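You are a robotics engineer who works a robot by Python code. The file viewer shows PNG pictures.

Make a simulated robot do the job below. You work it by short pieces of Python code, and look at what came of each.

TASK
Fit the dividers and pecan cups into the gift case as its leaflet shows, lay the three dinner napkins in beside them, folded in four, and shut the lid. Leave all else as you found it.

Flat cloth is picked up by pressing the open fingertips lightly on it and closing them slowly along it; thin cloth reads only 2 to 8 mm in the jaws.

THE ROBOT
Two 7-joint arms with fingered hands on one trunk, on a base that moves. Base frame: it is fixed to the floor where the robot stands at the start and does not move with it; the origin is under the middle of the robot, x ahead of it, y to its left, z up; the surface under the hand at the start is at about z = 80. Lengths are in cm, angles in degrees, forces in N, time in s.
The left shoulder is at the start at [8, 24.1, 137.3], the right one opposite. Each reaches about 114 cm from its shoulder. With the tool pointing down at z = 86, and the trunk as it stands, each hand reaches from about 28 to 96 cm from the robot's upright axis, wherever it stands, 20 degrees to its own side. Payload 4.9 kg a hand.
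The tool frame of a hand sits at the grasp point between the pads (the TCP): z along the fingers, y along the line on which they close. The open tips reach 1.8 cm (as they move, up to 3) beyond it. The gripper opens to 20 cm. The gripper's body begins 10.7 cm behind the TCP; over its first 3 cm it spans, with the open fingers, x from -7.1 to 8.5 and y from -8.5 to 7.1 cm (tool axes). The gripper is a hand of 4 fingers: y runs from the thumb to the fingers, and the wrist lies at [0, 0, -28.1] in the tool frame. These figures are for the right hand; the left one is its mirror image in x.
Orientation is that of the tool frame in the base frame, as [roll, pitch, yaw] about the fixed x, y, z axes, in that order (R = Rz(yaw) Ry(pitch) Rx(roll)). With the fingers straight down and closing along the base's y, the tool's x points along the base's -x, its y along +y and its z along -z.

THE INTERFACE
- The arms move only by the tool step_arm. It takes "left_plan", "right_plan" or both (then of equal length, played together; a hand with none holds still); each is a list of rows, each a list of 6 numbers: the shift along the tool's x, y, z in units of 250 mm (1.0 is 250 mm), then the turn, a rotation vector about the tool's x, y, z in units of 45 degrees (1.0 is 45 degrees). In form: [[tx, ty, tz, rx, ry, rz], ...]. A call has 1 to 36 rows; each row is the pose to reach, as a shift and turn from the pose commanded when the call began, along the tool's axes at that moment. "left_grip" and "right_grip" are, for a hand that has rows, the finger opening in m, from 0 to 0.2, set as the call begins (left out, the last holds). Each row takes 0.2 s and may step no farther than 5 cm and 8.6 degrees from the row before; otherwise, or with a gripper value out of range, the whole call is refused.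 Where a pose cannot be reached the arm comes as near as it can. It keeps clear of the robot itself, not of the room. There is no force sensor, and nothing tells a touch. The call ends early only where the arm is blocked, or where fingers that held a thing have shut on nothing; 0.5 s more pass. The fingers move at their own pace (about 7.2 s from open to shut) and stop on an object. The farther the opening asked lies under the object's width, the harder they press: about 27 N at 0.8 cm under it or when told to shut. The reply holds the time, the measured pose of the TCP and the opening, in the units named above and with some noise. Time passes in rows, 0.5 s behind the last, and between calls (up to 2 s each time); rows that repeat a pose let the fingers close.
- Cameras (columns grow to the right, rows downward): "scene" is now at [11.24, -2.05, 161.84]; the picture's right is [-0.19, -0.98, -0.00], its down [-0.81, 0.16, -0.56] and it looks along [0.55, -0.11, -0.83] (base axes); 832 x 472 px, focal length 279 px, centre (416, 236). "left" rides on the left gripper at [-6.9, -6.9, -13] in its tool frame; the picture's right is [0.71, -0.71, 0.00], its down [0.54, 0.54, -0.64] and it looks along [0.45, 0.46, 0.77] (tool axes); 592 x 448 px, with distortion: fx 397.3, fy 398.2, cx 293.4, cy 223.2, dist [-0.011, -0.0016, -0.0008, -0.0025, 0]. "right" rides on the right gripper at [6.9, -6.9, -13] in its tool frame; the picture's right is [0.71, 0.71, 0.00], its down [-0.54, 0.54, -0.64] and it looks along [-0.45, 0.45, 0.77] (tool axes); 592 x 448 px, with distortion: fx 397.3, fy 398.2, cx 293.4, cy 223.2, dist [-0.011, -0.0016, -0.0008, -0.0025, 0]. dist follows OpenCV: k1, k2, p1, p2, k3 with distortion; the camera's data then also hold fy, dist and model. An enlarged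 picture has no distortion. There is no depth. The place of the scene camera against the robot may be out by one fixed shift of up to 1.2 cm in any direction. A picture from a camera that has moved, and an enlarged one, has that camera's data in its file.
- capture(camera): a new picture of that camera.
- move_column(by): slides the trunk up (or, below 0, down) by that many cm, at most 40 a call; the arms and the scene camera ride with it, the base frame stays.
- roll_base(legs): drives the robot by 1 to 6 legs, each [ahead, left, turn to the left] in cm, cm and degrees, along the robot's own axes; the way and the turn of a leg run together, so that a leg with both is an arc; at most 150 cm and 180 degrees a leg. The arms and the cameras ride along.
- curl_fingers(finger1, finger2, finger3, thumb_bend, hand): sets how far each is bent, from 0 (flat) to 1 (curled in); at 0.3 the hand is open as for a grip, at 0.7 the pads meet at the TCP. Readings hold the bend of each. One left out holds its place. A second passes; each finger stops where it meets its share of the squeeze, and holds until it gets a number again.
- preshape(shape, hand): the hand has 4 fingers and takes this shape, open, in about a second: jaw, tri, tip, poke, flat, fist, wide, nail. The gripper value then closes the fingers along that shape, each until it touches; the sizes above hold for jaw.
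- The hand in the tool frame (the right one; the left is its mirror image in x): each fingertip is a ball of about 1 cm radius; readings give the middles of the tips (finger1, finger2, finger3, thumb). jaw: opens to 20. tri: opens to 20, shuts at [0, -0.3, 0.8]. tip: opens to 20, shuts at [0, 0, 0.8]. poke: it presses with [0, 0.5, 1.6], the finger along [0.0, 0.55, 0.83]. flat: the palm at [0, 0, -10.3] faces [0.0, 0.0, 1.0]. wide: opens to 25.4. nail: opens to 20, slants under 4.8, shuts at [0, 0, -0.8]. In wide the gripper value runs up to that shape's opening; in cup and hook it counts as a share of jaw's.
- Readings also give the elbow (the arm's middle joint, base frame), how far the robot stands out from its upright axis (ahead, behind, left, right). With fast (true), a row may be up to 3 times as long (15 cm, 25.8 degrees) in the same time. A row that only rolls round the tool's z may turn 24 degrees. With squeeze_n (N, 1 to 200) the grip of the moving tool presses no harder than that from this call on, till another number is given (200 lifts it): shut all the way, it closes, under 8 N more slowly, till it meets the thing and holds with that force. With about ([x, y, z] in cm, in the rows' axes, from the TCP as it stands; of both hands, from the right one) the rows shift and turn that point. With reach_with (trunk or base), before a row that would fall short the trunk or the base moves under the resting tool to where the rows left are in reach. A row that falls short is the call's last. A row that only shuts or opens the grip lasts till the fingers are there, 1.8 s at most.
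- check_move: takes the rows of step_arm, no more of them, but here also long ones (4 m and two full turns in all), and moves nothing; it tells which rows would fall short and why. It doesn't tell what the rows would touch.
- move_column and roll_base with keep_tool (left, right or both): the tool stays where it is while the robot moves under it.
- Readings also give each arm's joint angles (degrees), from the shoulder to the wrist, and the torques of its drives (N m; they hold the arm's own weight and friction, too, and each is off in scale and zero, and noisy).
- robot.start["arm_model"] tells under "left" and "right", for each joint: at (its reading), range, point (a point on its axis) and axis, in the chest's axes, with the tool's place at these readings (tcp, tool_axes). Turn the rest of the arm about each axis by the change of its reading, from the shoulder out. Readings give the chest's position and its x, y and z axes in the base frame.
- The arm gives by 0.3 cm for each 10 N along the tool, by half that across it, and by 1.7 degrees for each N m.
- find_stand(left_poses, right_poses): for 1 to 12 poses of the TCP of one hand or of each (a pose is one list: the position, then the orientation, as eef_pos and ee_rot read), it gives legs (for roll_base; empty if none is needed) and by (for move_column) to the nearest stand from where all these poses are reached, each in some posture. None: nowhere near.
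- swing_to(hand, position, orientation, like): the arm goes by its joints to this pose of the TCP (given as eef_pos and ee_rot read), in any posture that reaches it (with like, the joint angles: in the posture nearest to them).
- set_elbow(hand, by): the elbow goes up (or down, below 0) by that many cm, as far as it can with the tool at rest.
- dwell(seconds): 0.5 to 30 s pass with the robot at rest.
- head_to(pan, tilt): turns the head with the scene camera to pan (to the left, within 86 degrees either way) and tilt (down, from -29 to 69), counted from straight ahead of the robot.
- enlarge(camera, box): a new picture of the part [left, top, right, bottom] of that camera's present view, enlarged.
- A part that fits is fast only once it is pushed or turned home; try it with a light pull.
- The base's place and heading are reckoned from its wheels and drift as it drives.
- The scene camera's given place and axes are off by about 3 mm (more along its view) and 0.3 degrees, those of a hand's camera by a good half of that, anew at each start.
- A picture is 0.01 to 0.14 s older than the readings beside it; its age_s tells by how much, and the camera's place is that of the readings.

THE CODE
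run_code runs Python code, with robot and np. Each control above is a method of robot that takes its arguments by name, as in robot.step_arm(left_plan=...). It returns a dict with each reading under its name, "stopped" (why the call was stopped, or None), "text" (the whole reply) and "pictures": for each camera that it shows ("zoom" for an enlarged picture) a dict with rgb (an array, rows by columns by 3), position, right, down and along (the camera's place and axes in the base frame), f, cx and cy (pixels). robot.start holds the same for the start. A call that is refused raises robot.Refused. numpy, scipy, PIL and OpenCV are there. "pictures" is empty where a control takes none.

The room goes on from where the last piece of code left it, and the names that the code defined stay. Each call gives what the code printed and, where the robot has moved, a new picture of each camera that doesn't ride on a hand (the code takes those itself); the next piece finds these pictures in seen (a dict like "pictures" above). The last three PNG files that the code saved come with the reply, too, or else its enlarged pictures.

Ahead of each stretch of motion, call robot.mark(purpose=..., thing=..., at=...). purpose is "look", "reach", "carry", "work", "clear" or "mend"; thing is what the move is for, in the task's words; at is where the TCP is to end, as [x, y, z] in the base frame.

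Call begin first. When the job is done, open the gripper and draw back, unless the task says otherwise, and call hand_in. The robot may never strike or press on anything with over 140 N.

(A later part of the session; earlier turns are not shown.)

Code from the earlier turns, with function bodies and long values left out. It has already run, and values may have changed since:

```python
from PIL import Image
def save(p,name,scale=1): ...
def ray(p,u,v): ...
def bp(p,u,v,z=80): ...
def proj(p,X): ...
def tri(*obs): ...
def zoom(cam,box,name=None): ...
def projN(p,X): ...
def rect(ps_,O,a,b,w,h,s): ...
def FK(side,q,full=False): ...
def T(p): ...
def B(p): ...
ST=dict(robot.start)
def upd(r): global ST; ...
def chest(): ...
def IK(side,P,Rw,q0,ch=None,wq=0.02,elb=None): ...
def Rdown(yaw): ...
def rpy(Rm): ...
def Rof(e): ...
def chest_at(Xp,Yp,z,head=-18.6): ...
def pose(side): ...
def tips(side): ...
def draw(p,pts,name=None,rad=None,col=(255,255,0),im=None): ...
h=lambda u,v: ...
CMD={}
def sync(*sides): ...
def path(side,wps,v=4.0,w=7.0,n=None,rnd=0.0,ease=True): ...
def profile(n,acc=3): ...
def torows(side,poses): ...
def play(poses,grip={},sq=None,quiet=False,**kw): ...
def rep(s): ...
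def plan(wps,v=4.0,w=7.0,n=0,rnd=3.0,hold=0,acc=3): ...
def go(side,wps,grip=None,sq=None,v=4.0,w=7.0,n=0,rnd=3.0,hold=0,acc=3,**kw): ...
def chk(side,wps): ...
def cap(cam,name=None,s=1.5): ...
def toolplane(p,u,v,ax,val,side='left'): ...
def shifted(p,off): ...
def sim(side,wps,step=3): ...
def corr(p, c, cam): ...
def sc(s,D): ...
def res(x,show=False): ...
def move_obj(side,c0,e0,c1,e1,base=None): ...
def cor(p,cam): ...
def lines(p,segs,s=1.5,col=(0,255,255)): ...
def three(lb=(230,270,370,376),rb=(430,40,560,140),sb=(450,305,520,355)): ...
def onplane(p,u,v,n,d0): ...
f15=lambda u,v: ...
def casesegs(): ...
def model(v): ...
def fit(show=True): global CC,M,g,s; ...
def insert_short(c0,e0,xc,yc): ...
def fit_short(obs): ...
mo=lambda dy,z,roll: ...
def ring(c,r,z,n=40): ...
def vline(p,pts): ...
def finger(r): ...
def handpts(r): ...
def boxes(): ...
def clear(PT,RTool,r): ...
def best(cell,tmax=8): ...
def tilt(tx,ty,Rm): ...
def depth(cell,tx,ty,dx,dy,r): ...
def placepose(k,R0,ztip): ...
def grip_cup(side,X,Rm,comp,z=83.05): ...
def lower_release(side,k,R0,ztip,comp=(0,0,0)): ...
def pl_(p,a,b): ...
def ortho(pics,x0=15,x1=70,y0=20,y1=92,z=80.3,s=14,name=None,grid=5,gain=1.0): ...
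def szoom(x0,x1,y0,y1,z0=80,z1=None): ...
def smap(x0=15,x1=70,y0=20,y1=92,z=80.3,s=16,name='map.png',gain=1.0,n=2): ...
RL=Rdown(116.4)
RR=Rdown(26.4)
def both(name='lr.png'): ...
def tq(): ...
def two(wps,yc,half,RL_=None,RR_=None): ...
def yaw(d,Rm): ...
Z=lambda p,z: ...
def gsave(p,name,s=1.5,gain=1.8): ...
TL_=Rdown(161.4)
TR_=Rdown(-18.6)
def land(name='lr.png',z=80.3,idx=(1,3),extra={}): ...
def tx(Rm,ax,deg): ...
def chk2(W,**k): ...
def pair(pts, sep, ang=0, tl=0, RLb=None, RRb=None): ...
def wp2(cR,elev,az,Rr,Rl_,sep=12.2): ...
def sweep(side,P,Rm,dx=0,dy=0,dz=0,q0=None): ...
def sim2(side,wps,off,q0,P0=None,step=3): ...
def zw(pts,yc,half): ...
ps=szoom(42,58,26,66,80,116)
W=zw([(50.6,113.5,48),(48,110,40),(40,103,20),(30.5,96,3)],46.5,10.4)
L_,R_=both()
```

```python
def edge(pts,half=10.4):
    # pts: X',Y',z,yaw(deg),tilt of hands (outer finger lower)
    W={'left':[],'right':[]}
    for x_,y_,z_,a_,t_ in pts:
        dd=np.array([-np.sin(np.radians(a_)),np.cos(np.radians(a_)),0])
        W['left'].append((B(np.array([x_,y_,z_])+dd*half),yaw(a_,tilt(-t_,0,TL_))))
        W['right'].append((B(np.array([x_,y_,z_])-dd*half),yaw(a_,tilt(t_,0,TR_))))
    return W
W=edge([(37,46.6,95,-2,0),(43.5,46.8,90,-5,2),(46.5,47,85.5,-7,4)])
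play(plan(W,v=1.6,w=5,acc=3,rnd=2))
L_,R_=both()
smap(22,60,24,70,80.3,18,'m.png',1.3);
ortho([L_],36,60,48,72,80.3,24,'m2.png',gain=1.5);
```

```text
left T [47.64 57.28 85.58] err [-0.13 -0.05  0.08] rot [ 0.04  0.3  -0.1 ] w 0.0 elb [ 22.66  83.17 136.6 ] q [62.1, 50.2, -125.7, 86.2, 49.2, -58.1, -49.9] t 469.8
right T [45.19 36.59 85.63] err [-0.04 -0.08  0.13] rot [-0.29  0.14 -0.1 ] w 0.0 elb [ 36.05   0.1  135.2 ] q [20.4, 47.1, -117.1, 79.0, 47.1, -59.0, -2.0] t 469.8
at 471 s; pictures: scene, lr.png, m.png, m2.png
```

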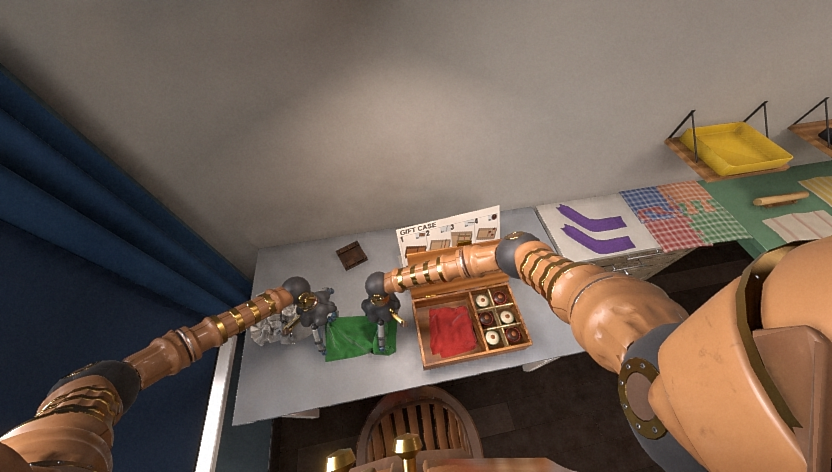

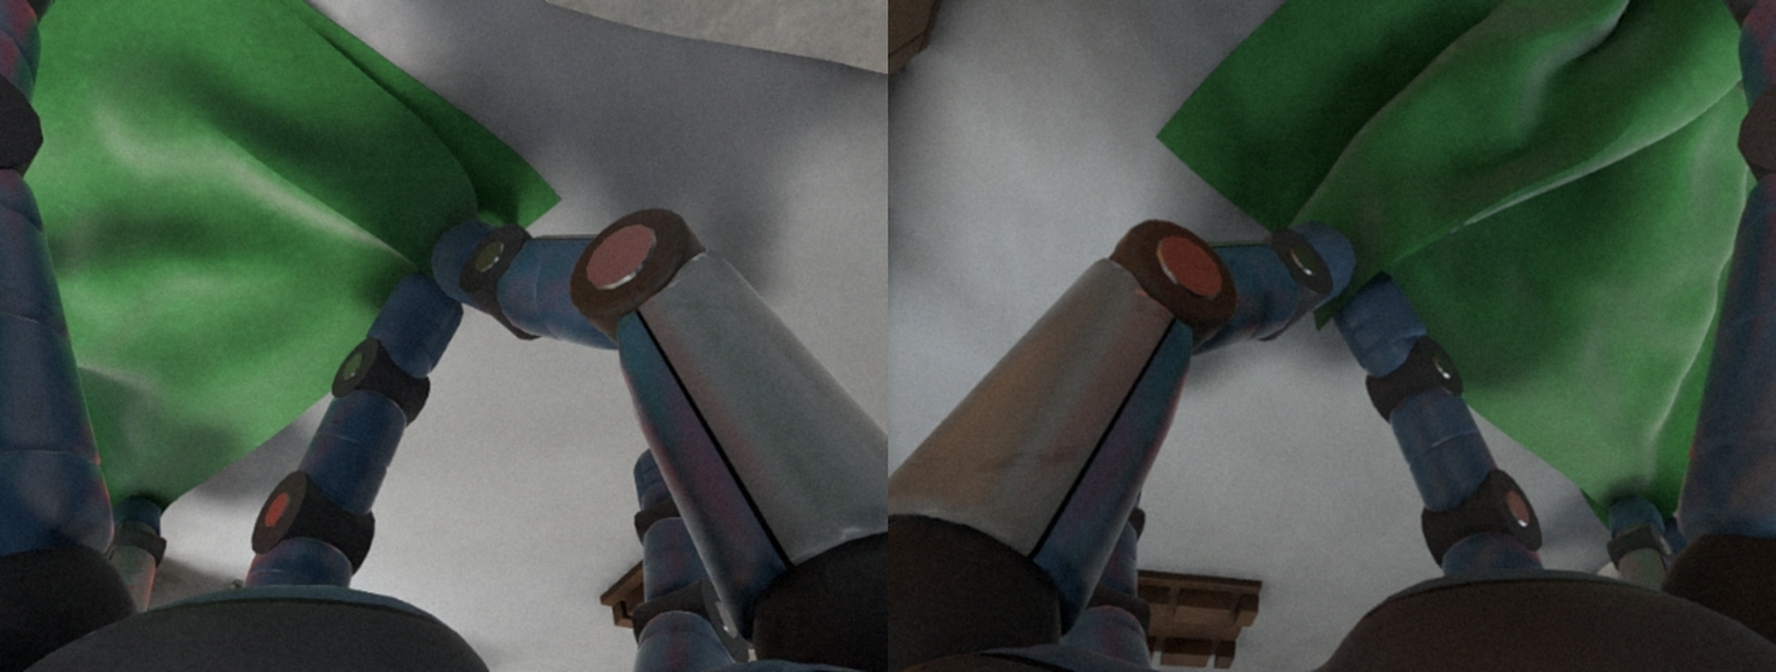

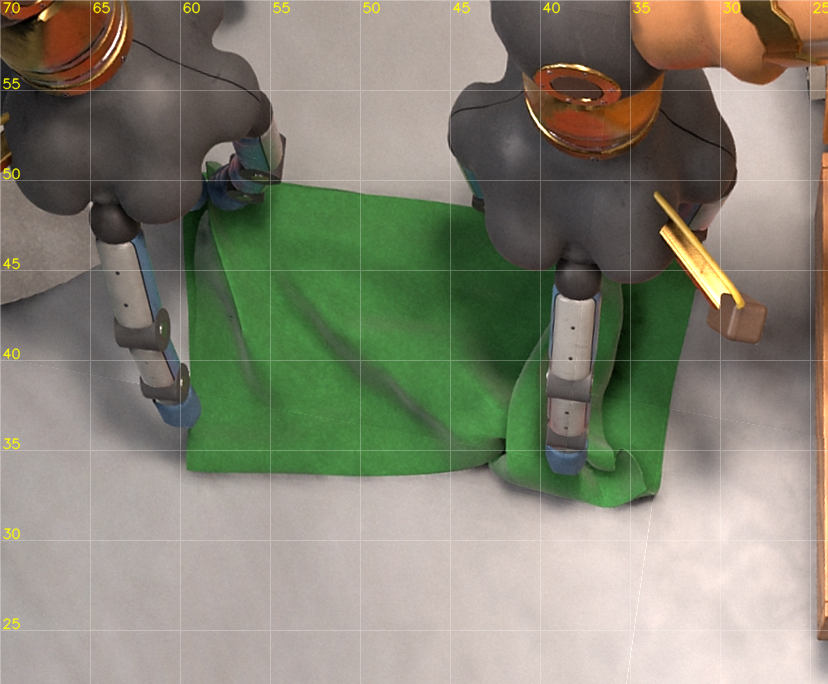

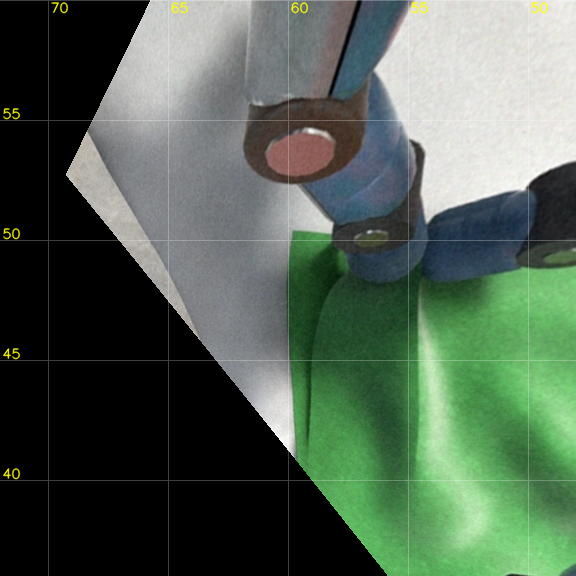

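```python
def at_tip(side,tipXY,z,Rm,w_):
    # TCP pose that puts the outer pinch tip (thumb) centre at the table point
    off=Rm@np.array([0,-(1+w_/2),0.8]); return (B([tipXY[0],tipXY[1],z])-off,Rm)
RlT=yaw(-7,tilt(-6,0,TL_)); RrT=yaw(-7,tilt(6,0,TR_))
print(T(RlT@np.array([0,-1,0])),T(RrT@np.array([0,-1,0])))
tL=np.array([49.0,58.7]); dd=np.array([np.sin(np.radians(7)),np.cos(np.radians(7))]); tR=tL-dd*22.6
play(plan({'left':[at_tip('left',tL,82.5,RlT,0),at_tip('left',tL,81.05,RlT,0)],'right':[at_tip('right',tR,83,RrT,0),at_tip('right',tR,82.2,RrT,0)]},v=0.9,acc=2,rnd=0.3))
play({'left':[at_tip('left',tL,81.05,RlT,3.6*min(1,(i+1)/6.4)) for i in range(7)]},{'left':3.6})
L_,R_=both()
```

```text
[ 0.12  0.99 -0.1 ] [-0.12 -0.99 -0.1 ]
left T [48.8  57.8  82.04] err [-0.08 -0.    0.09] rot [ 0.12  0.19 -0.1 ] w 0.0 elb [ 23.01  81.18 135.2 ] q [59.9, 47.7, -124.1, 77.7, 52.8, -53.4, -56.4] t 475.2
right T [46.35 37.09 83.17] err [-0.01 -0.08  0.07] rot [-0.16  0.32  0.  ] w 0.0 elb [ 35.26   1.21 134.3 ] q [19.1, 45.2, -115.7, 73.2, 48.3, -54.3, -6.1] t 475.2
left T [48.61 56.18 82.34] err [-0.06  0.16  0.2 ] rot [ 0.62  0.12 -0.1 ] w 3.48 elb [ 23.3   80.64 134.9 ] q [59.0, 47.1, -123.9, 78.8, 51.0, -54.5, -53.8] t 477.1
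at 477 s; pictures: scene, lr.png
```

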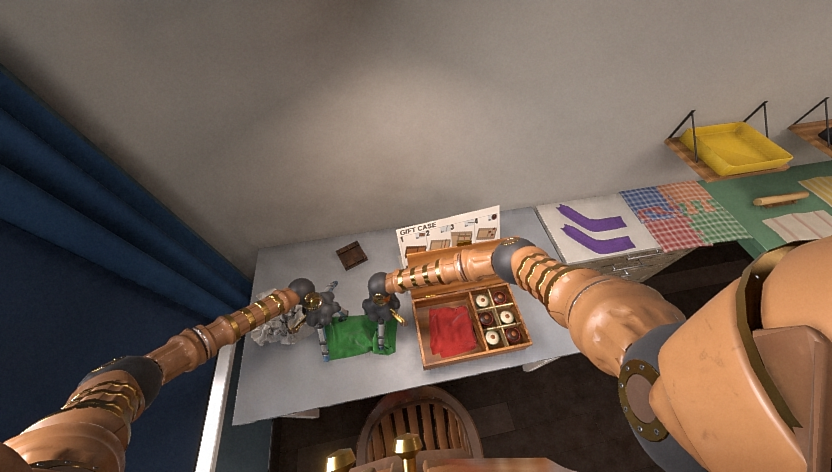

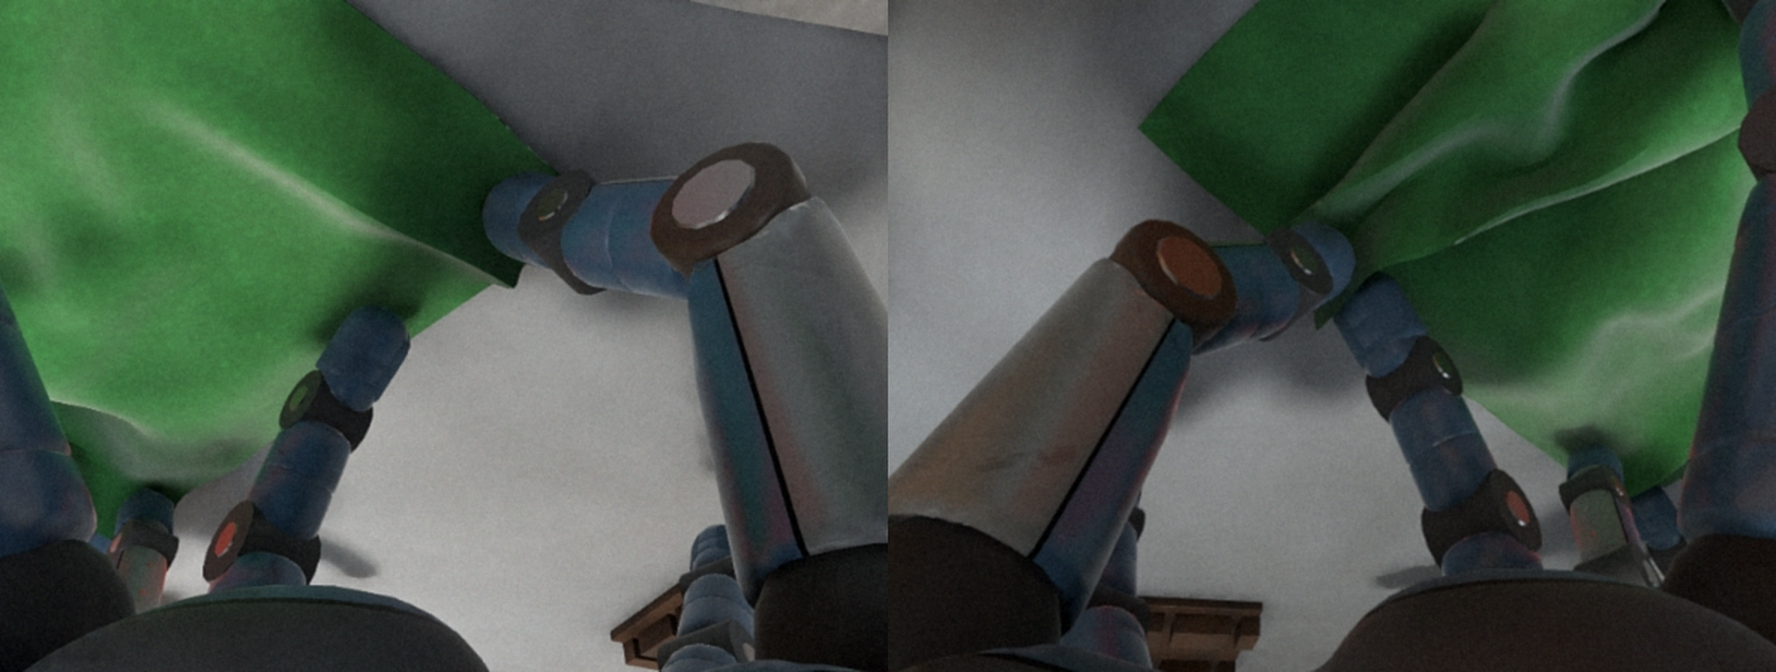

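```python
print(T(bp(R_,*f15(1139-888,127),80.2)))
tR=np.array([45.6,32.5])
go('right',[at_tip('right',tR,82.0,RrT,0),at_tip('right',tR,81.05,RrT,0)],v=0.8,acc=2,rnd=0.3)
play({'right':[at_tip('right',tR,81.05,RrT,3.6*min(1,(i+1)/6.4)) for i in range(7)]},{'right':3.6})
L_,R_=both()
smap(22,60,24,70,80.3,18,'m.png',1.3);
```

```text
[46.55 30.8  80.2 ]
right T [45.73 33.3  82.23] err [ 0.01 -0.1   0.28] rot [-0.26  0.33 -0.1 ] w 0.0 elb [ 34.57  -1.77 134.3 ] q [24.5, 45.7, -120.0, 75.5, 47.5, -52.8, -6.5] t 479.0
right T [45.95 35.09 82.26] err [ 0.02 -0.09  0.12] rot [-0.19  0.12 -0.1 ] w 3.42 elb [ 34.69  -0.25 134.  ] q [21.9, 45.0, -118.0, 74.0, 47.3, -53.2, -6.2] t 480.9
at 481 s; pictures: scene, lr.png, m.png
```

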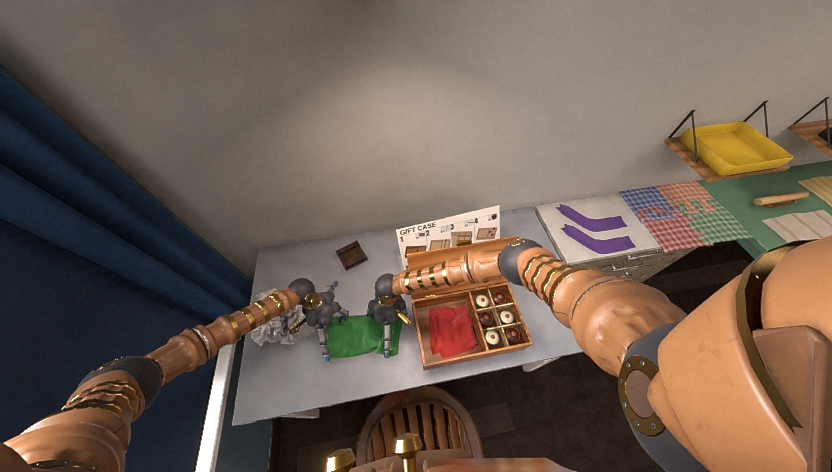

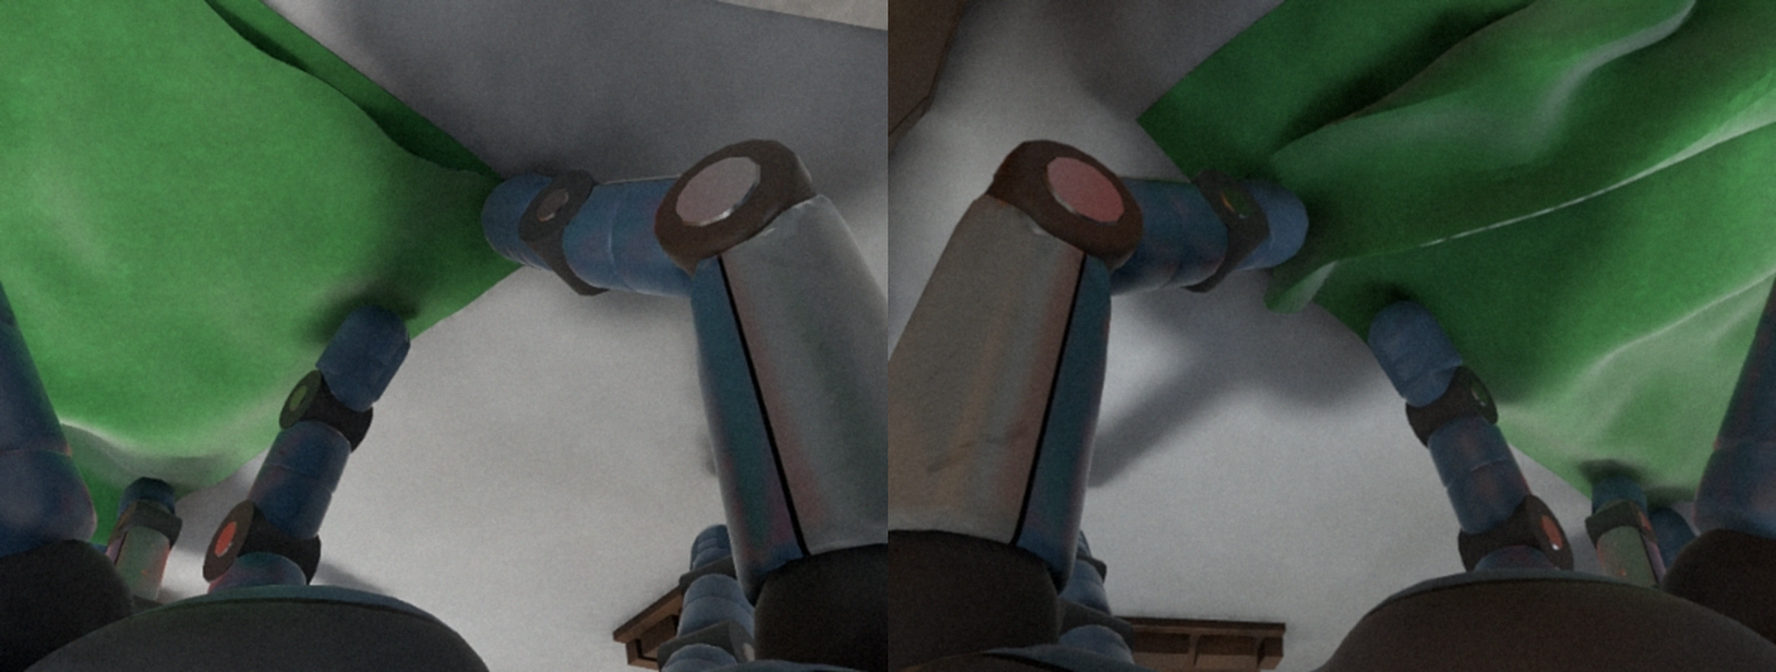

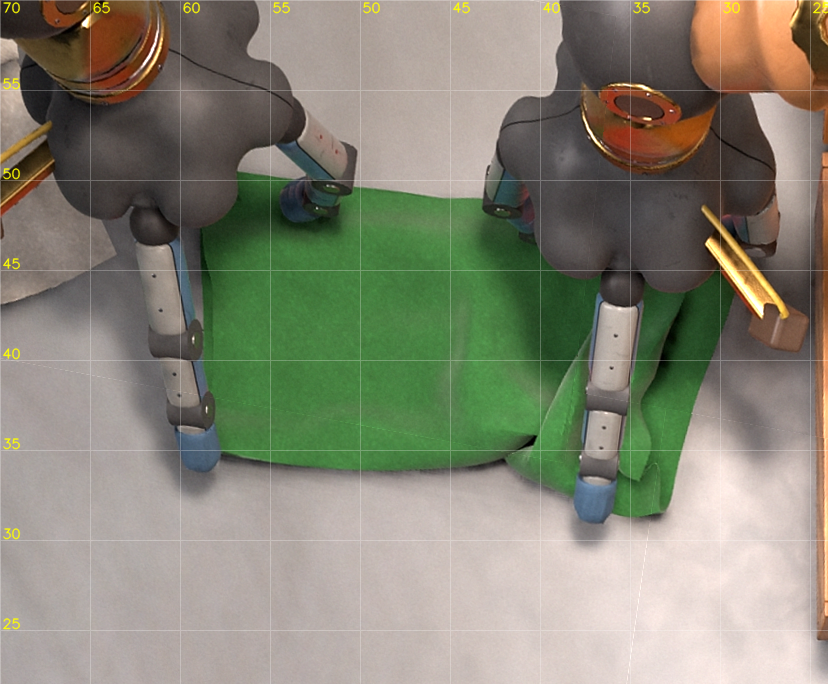

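```python
print(T(bp(R_,*f15(1139-888,118),80.2)))
RlV=yaw(-7,tilt(1,0,TL_))
c_=np.array([48.5,55.6])
go('left',[(Z(c_,82.4),RlV),(Z(c_,81.8),RlV)],v=0.4,w=3.5,acc=1,rnd=0.1)
go('left',[(Z(c_+dd*3.3,81.85),RlV)],v=0.7,acc=2)
L_,R_=both()
smap(22,60,24,70,80.3,18,'m.png',1.3);
```

```text
[45.5  28.67 80.2 ]
left T [48.4  55.55 81.98] err [-0.1  -0.05  0.18] rot [-0.21 -0.07 -0.  ] w 3.57 elb [ 24.41  79.22 134.4 ] q [55.9, 46.3, -124.2, 79.6, 43.6, -58.8, -45.8] t 482.7
left T [48.79 58.78 82.08] err [-0.11 -0.09  0.23] rot [-0.31 -0.06 -0.  ] w 3.42 elb [ 23.8   80.71 135.2 ] q [58.3, 47.8, -124.9, 79.1, 45.5, -57.4, -49.0] t 484.6
at 485 s; pictures: scene, lr.png, m.png
```

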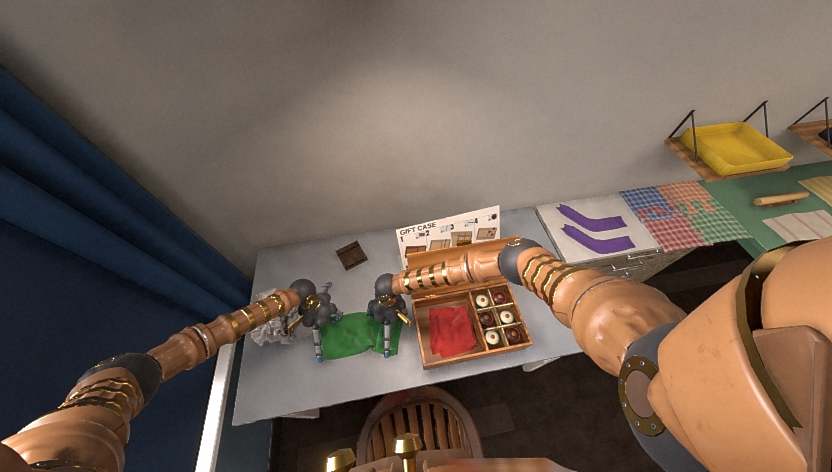

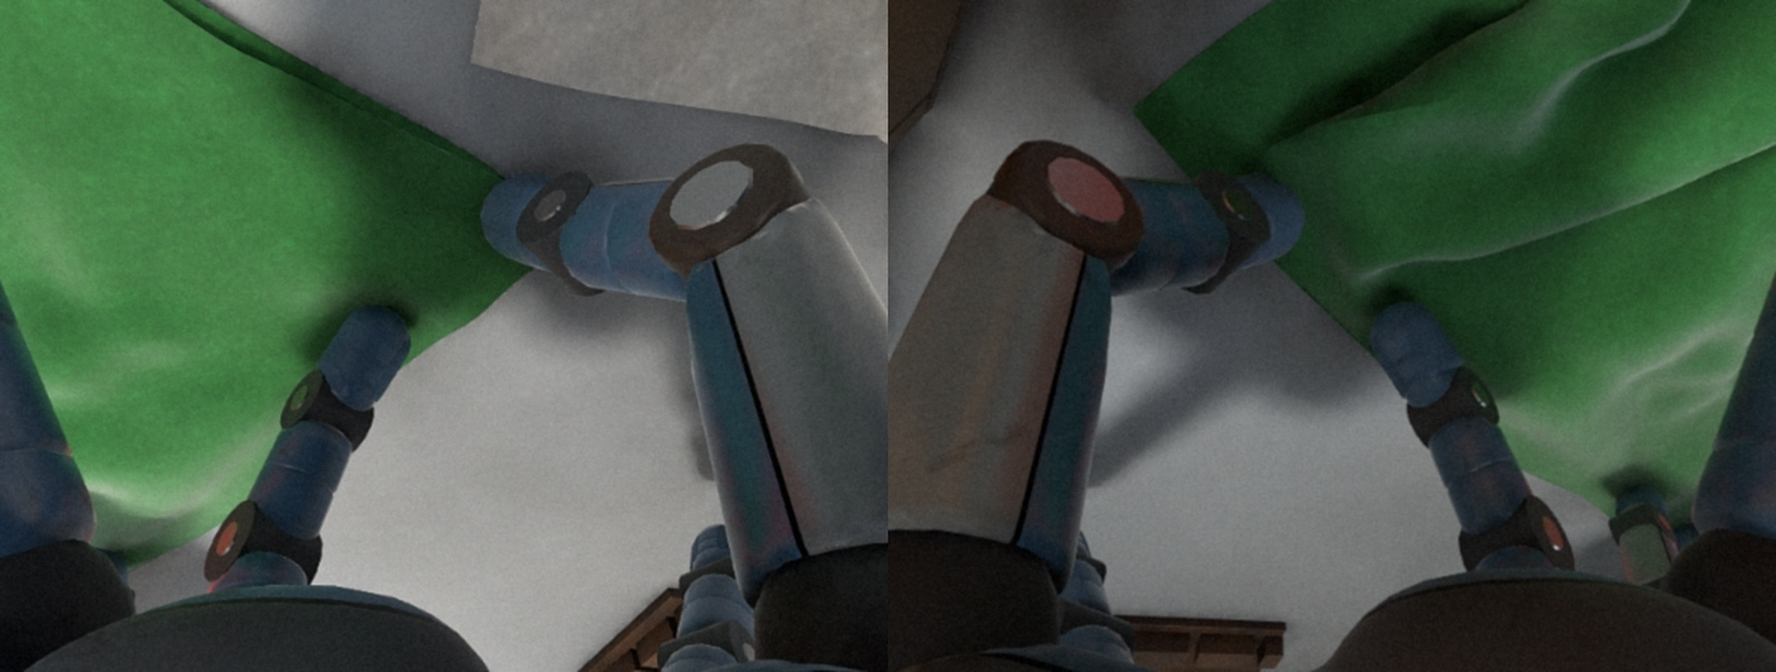

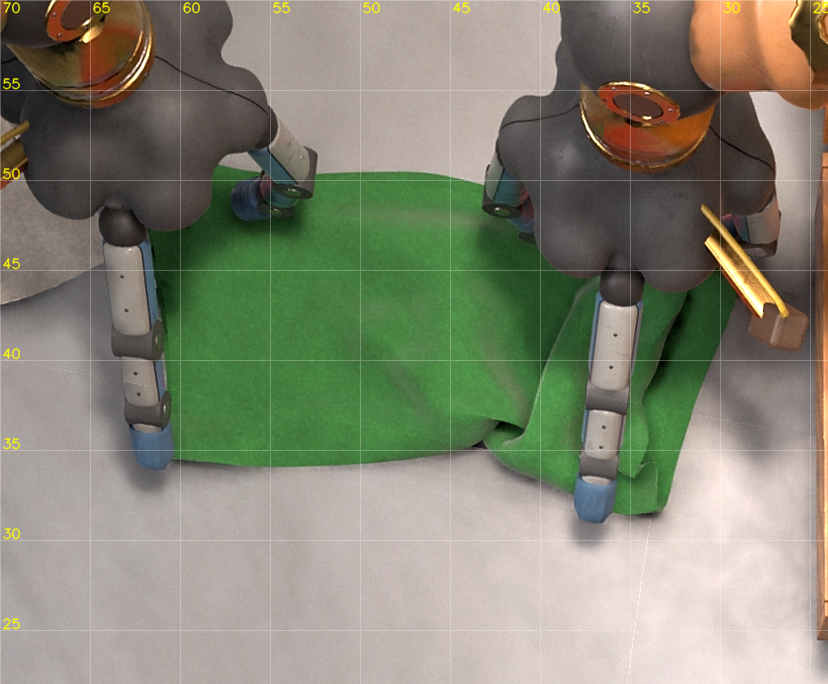

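```python
RrP=tilt(9,0,TR_); RlV=tilt(0.5,0,TL_)
pR=np.array([32.7,34.7]); c_=np.array([36.2,56.6])
Pl,_=CMD['left']; Pr,_=CMD['right']
W={'left':[(Pl+[0,0,3.5],CMD['left'][1]),(Z(c_,85.5),RlV),(Z(c_,84),RlV)],'right':[(Pr+[0,0,4.5],CMD['right'][1]),at_tip('right',pR+[1,0],85.8,RrP,3.6),at_tip('right',pR,84.5,RrP,3.6)]}
play(plan(W,v=2.0,acc=2,rnd=1.2))
L_,R_=land()
smap(22,60,24,70,80.3,18,'m.png',1.3);
```

```text
left T [36.14 56.65 84.07] err [-0.06  0.05  0.07] rot [0.2 0.  0.1] w 3.45 elb [ 15.79  84.76 134.7 ] q [73.4, 48.1, -139.2, 97.6, 32.9, -62.6, -30.9] t 487.4
right T [32.73 37.28 85.81] err [ 0.03 -0.06  0.08] rot [-0.2 -0.1 -0. ] w 3.45 elb [ 32.42  -3.86 133.  ] q [29.2, 44.1, -129.0, 93.5, 35.0, -58.0, 4.3] t 487.4
at 487 s; pictures: scene, lr.png, m.png
```

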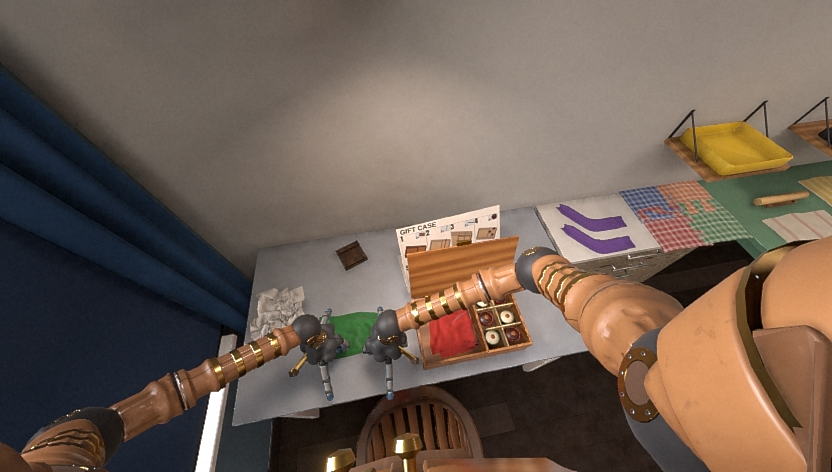

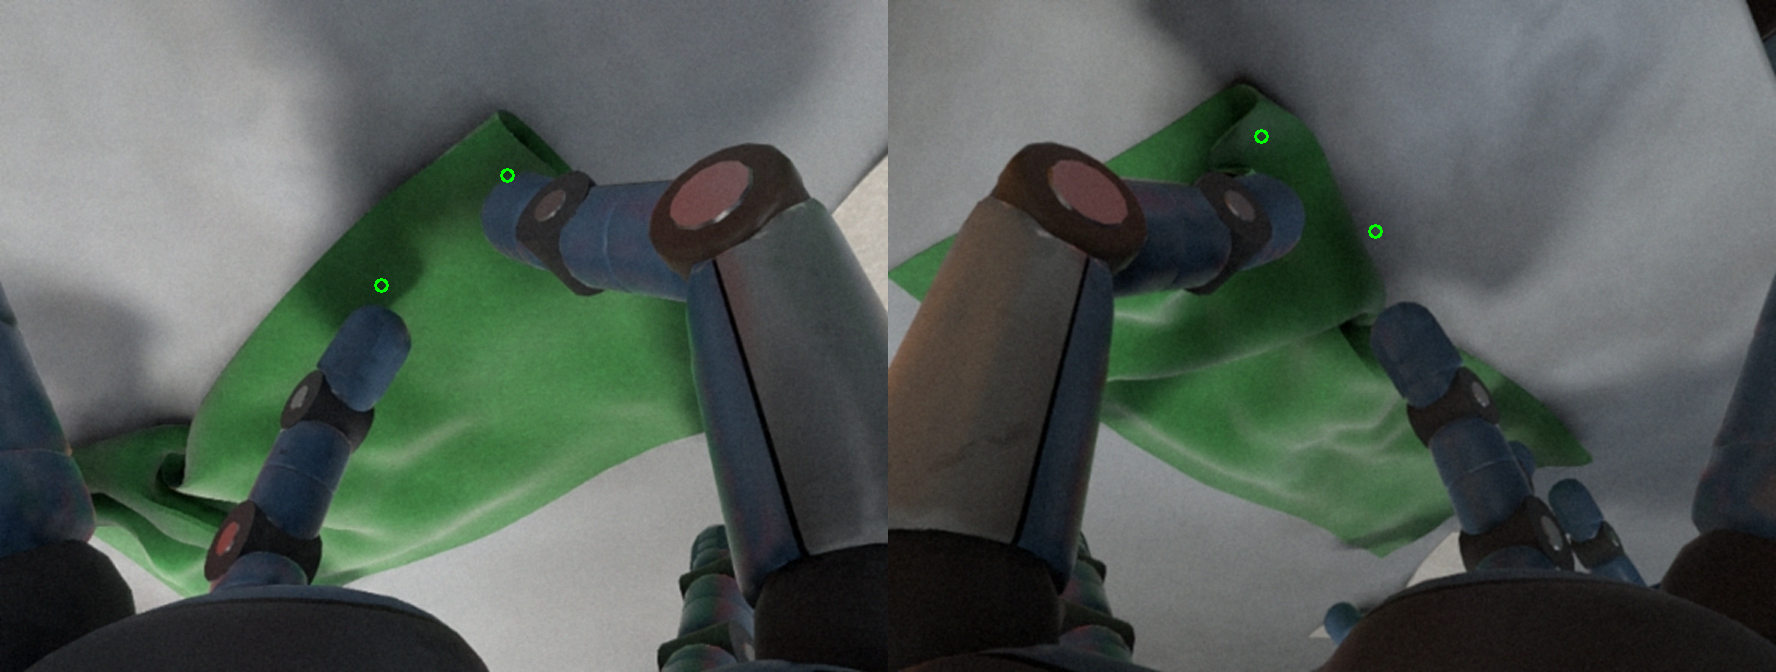

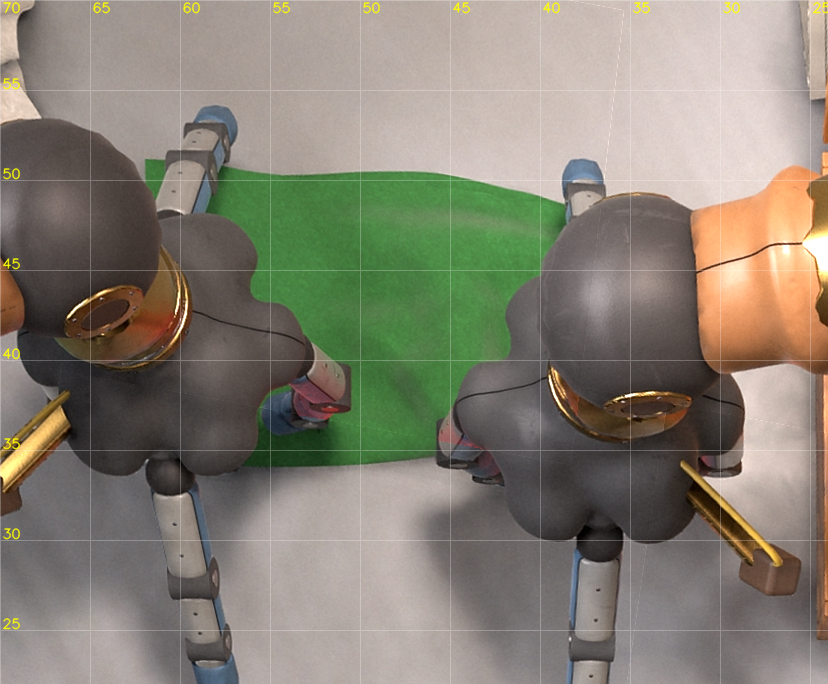

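```python
c_=np.array([36.0,56.2]); pR=np.array([32.8,34.5])
play(plan({'left':[(Z(c_,81.85),RlV)],'right':[at_tip('right',pR,81.15,RrP,3.6)]},v=1.1,acc=2))
play(plan({'left':[(Z(c_+[0,4.0],81.9),RlV)],'right':[at_tip('right',pR+[-0.2,-1.5],81.15,RrP,3.6)]},v=0.6,acc=2))
Pl,_=CMD['left']; Pr,_=CMD['right']
robot.mark(purpose='reach',thing='green napkin',at=list(B([50,46,82])))
play(plan({'left':[(Pl+[0,0,4],RlV),(B([48,58,92]),yaw(-25,TL_)),(B([53,54,93]),RL)],'right':[(Pr+[0,0,4.5],RrP),(B([31,38,91]),yaw(20,TR_)),(B([29,40,93]),RR)]},v=3,w=8,acc=2,rnd=1.5))
L_,R_=both()
smap(22,60,24,70,80.3,18,'m.png',1.3);
ortho([L_,R_],22,60,24,70,80.3,18,'m2.png',gain=1.5);
```

```text
left T [35.91 56.19 82.  ] err [-0.09 -0.01  0.15] rot [0.1 0.  0.1] w 3.54 elb [ 15.85  83.62 133.8 ] q [72.6, 46.4, -139.5, 94.2, 32.2, -60.6, -31.1] t 489.1
right T [32.83 37.08 82.49] err [ 0.03 -0.06  0.11] rot [-0.2 -0.1 -0. ] w 3.45 elb [ 31.41  -2.72 131.9 ] q [28.1, 42.0, -129.0, 87.7, 34.8, -54.5, 2.5] t 489.1
left T [35.88 60.18 82.02] err [-0.12 -0.02  0.12] rot [-0.1 -0.   0.2] w 3.6 elb [ 15.25  85.74 135.5 ] q [74.6, 49.6, -140.7, 94.0, 34.6, -57.4, -33.6] t 491.2
right T [32.64 35.58 82.47] err [ 0.04 -0.06  0.09] rot [-0.2 -0.1 -0. ] w 3.51 elb [ 31.32  -4.02 132.3 ] q [30.3, 42.8, -131.1, 89.1, 34.4, -53.9, 2.8] t 491.2
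left T [52.92 54.03 93.05] err [-0.08  0.03  0.05] rot [ 0.21 -0.07  0.1 ] w 3.54 elb [ 32.59  82.19 144.2 ] q [48.0, 62.5, -125.6, 91.2, 56.3, -59.7, -73.8] t 493.8
right T [29.04 39.96 93.11] err [ 0.04 -0.04  0.11] rot [-0.28 -0.14 -0.1 ] w 3.42 elb [ 40.78   4.86 139.7 ] q [9.9, 55.7, -127.7, 101.7, 44.7, -68.0, -21.0] t 493.8
at 494 s; pictures: scene, lr.png, m.png, m2.png
```

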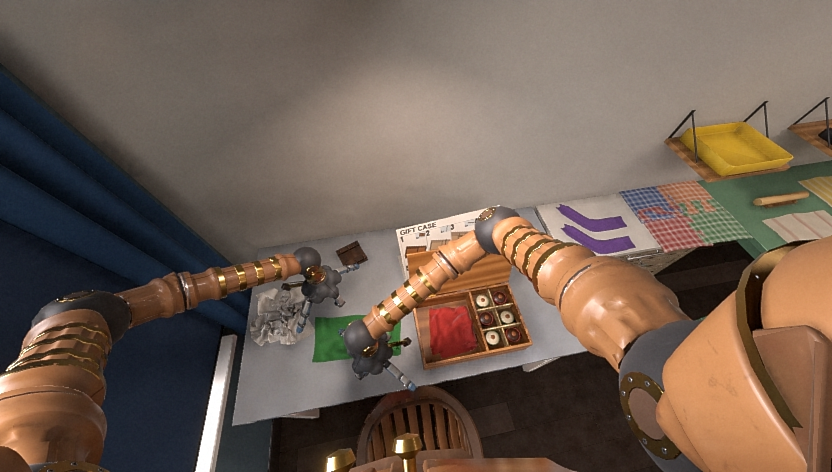

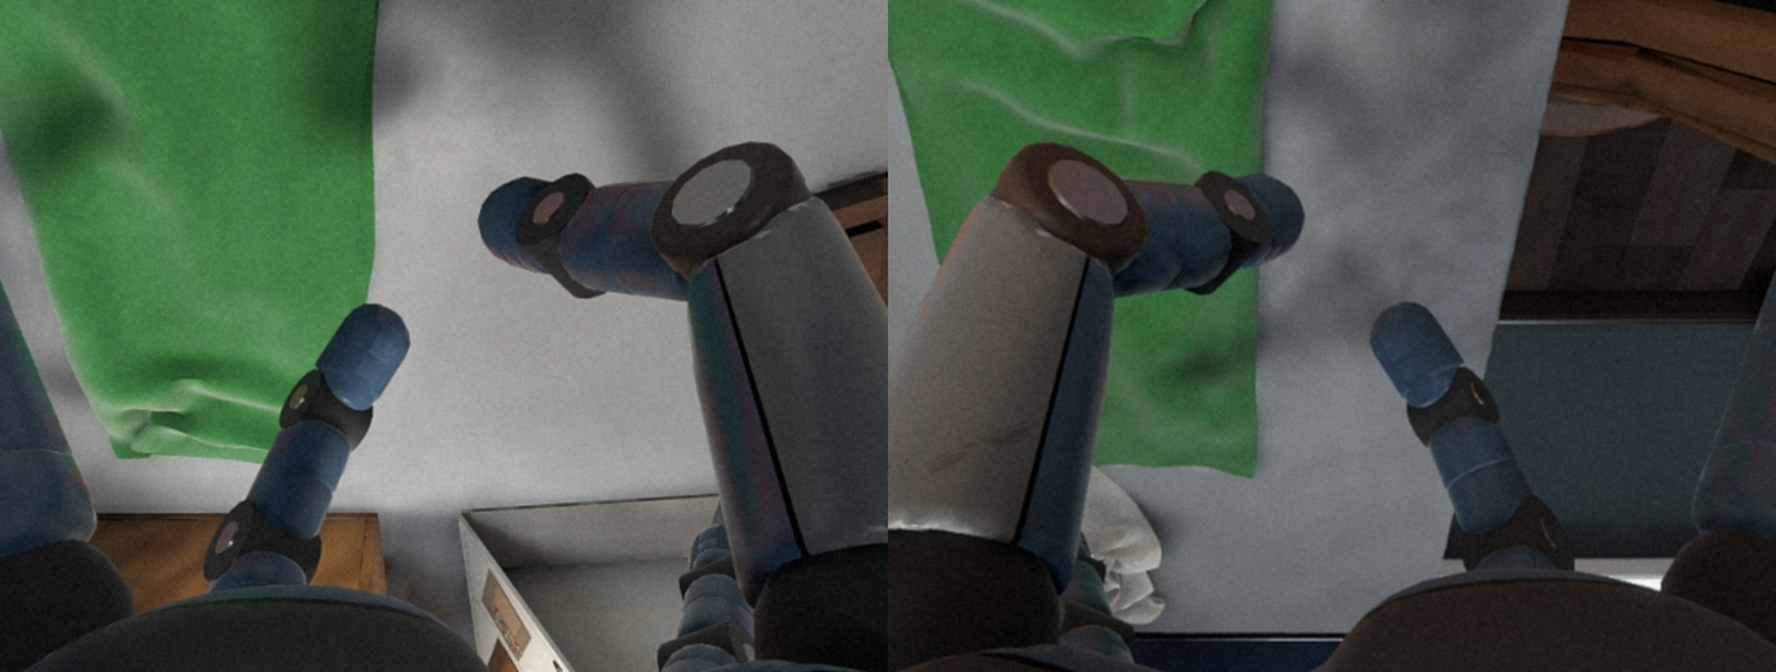

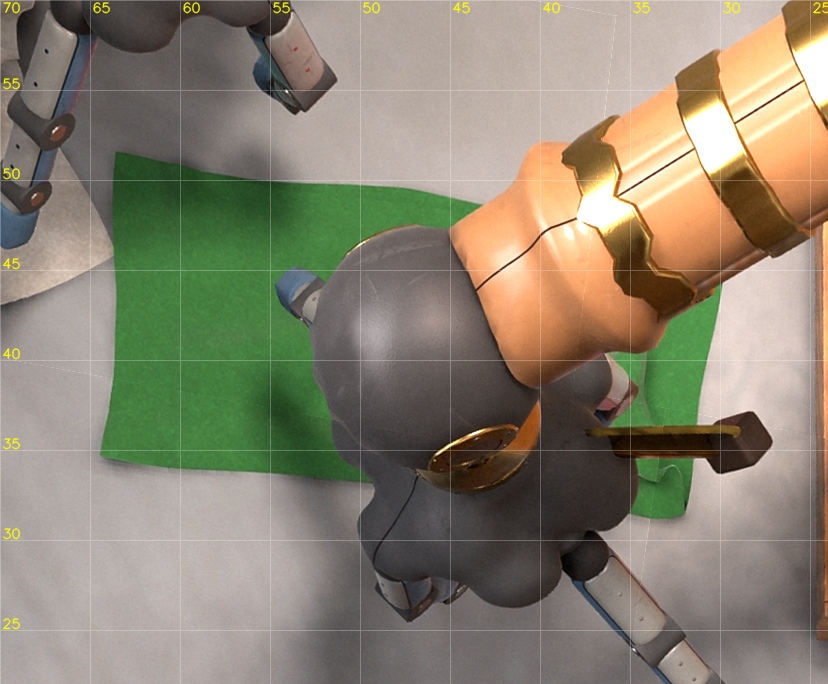

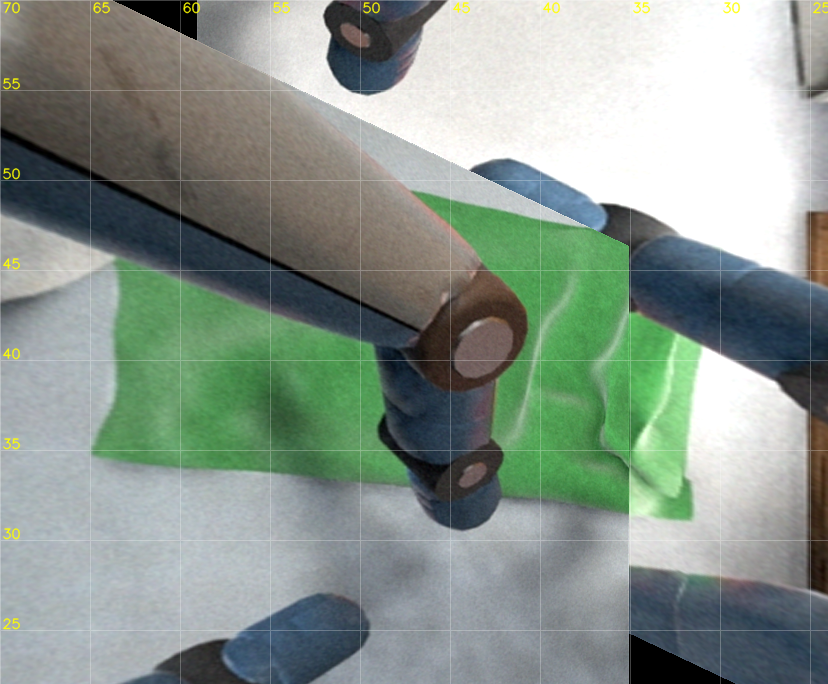

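```python
for s_ in ('left','right'): upd(robot.preshape(shape='jaw',hand=s_))
sync('left','right')
L_,R_=both()
ortho([R_,L_],22,60,24,70,80.3,18,'m2.png',gain=1.5);
aS=-4
RLs=yaw(aS,RL); RRs=yaw(aS,RR); dS=np.array([np.cos(np.radians(aS)),np.sin(np.radians(aS))])
cF=np.array([50.45,46.5]); cN=np.array([31.95,47.75])
play(plan({'left':[(Z(cF+[1.5,3],90),RLs),(Z(cF,85),RLs)],'right':[(Z(cN+[-1.5,-3],90),RRs),(Z(cN,85),RRs)]},n=24,acc=4),{'left':6,'right':6})
L_,R_=land(idx=(0,1,2,3))
```

```text
left T [50.41 46.51 85.03] err [-0.04  0.01  0.03] rot [-0.12  0.29 -0.1 ] w 6.15 elb [ 33.27  74.82 138.4 ] q [38.9, 53.4, -125.5, 80.6, 52.0, -56.2, -74.0] t 501.0
right T [31.85 47.76 84.92] err [-0.1   0.01 -0.08] rot [0.24 0.34 0.3 ] w 6.0 elb [ 36.77  13.01 135.7 ] q [-3.1, 48.1, -118.4, 77.7, 48.6, -60.5, -27.5] t 501.0
at 501 s; pictures: scene, m2.png, lr.png
```

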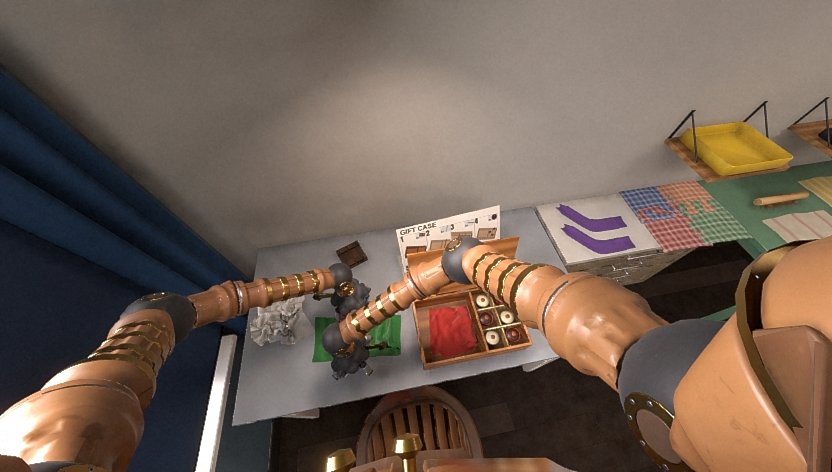

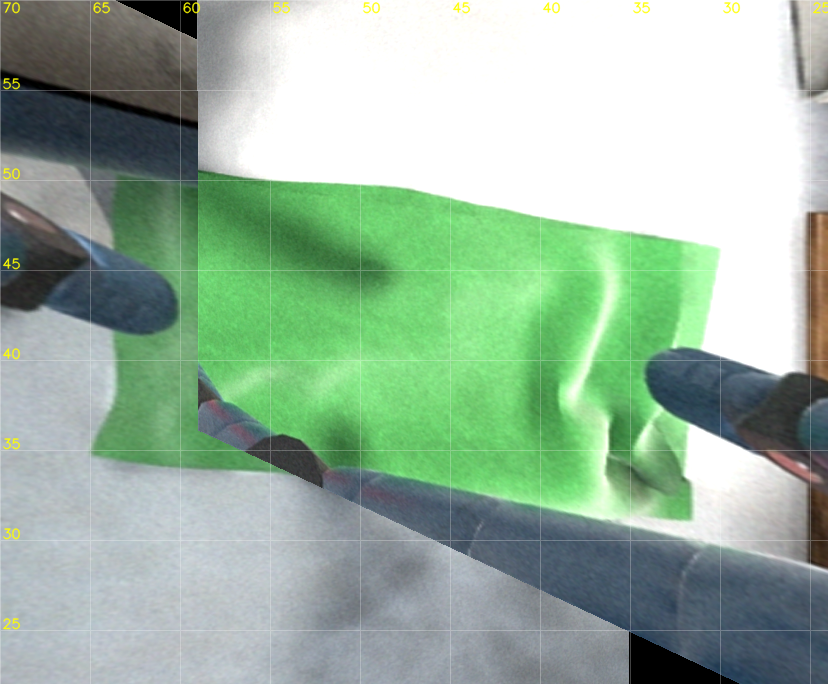

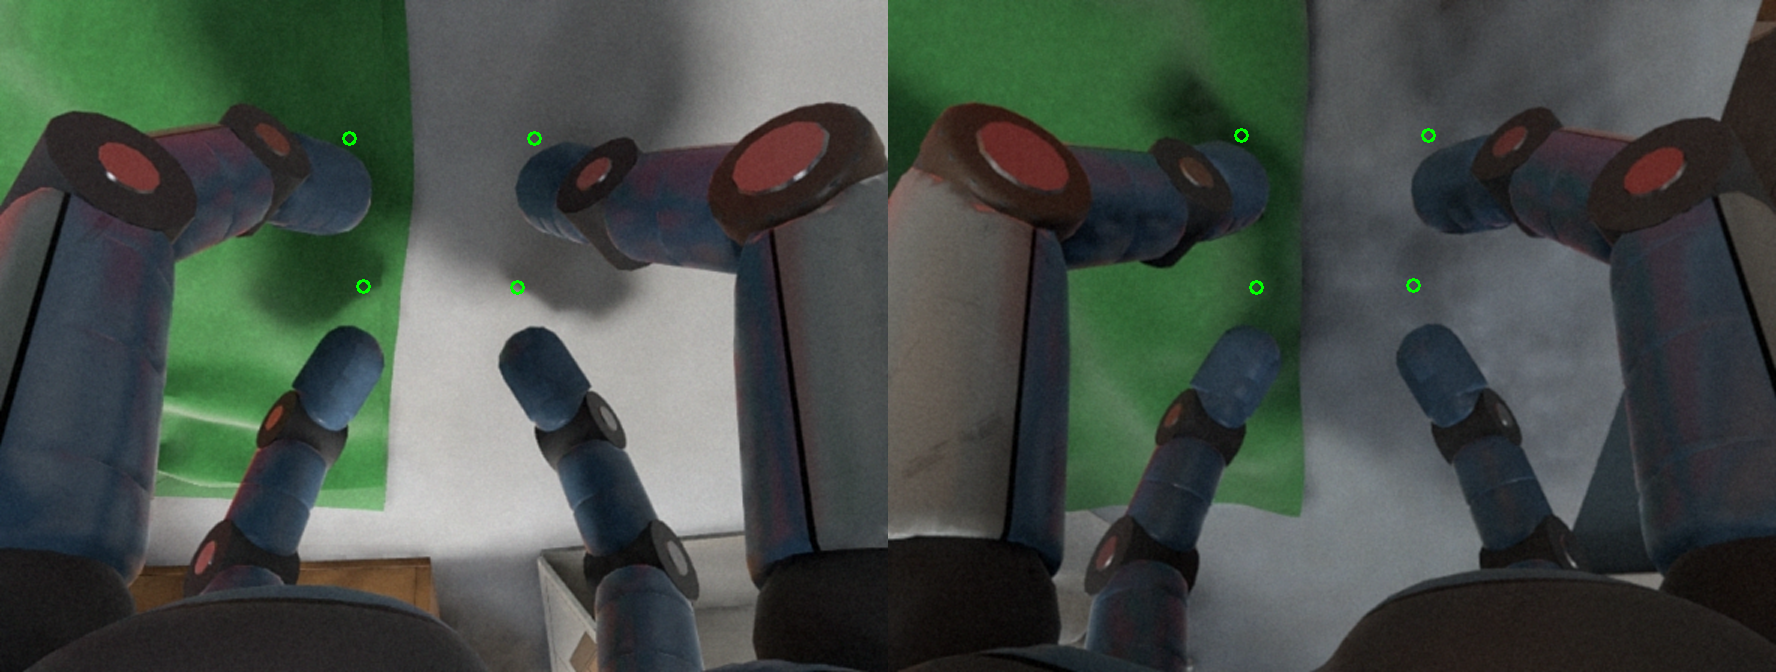

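```python
cF=cF-dS*0.25; cN=cN+dS*0.15
play(plan({'left':[(Z(cF,81.68),RLs)],'right':[(Z(cN,81.68),RRs)]},v=1.1,acc=2))
pl=[];pr=[]
for i in range(12):
    f_=min(1,(i+1)/10.7)
    pl.append((Z(cF-dS*2.05*f_,81.72),RLs)); pr.append((Z(cN+dS*2.05*f_,81.72),RRs))
play({'left':pl,'right':pr},{'left':0,'right':0},sq=15)
print(ST['left_fingertips'],ST['right_fingertips'])
robot.mark(purpose='work',thing='green napkin',at=list(B([46,46,99])))
mid=(cF+cN)/2; sep=np.linalg.norm(cF-cN)-4.1; print(mid,sep)
play(plan(pair([(mid[0],mid[1],88,aS)],sep-0.2),v=1.3,acc=2))
L_,R_=both()
```

```text
left T [50.18 46.44 81.93] err [-0.02 -0.08  0.25] rot [-0.11  0.43 -0.1 ] w 6.18 elb [ 32.81  73.08 136.9 ] q [37.1, 50.6, -125.2, 74.8, 52.3, -53.5, -76.4] t 502.7
right T [32.04 47.86 81.97] err [-0.06  0.12  0.29] rot [0.43 0.11 0.3 ] w 6.03 elb [ 35.25  14.08 134.5 ] q [-5.2, 45.7, -117.4, 71.7, 48.4, -57.4, -29.8] t 502.7
left T [48.15 46.56 82.06] err [-0.   -0.1   0.34] rot [-0.21  0.09 -0.  ] w 0.0 elb [ 32.2   74.25 136.9 ] q [39.2, 51.0, -127.7, 78.3, 49.9, -53.4, -73.1] t 505.6
right T [33.79 47.7  82.39] err [-0.35  0.1   0.67] rot [0.11 0.63 0.1 ] w 0.27 elb [ 36.07  14.14 135.1 ] q [-5.2, 47.0, -117.1, 70.5, 51.3, -57.0, -32.1] t 505.6
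[[-1.36, -0.33, 0.58], [-0.04, 1.12, 0.77], [1.13, 0.23, 0.91], [-0.02, -0.9, 0.87]] [[1.05, 0.13, 1.28], [-0.33, 0.76, 1.26], [-1.71, 0.03, 0.93], [-0.04, -1.58, 0.95]]
[41.15 47.13] 14.04218276785929
STOPPED stopped in row 7 (right hand): the held thing left the tool; the commanded pose is now the measured one
left T [48.   46.61 87.94] err [0. 0. 0.] rot [0. 0. 0.] w 0.0 elb [ 32.76  77.29 139.7 ] q [42.4, 55.7, -127.6, 89.0, 49.7, -59.1, -69.5] t 507.3
right T [34.21 47.62 87.83] err [0. 0. 0.] rot [0. 0. 0.] w 0.0 elb [ 38.55  12.13 137.4 ] q [-1.3, 51.0, -118.0, 80.9, 50.4, -62.3, -28.2] t 507.3
at 507 s; pictures: scene, lr.png
```

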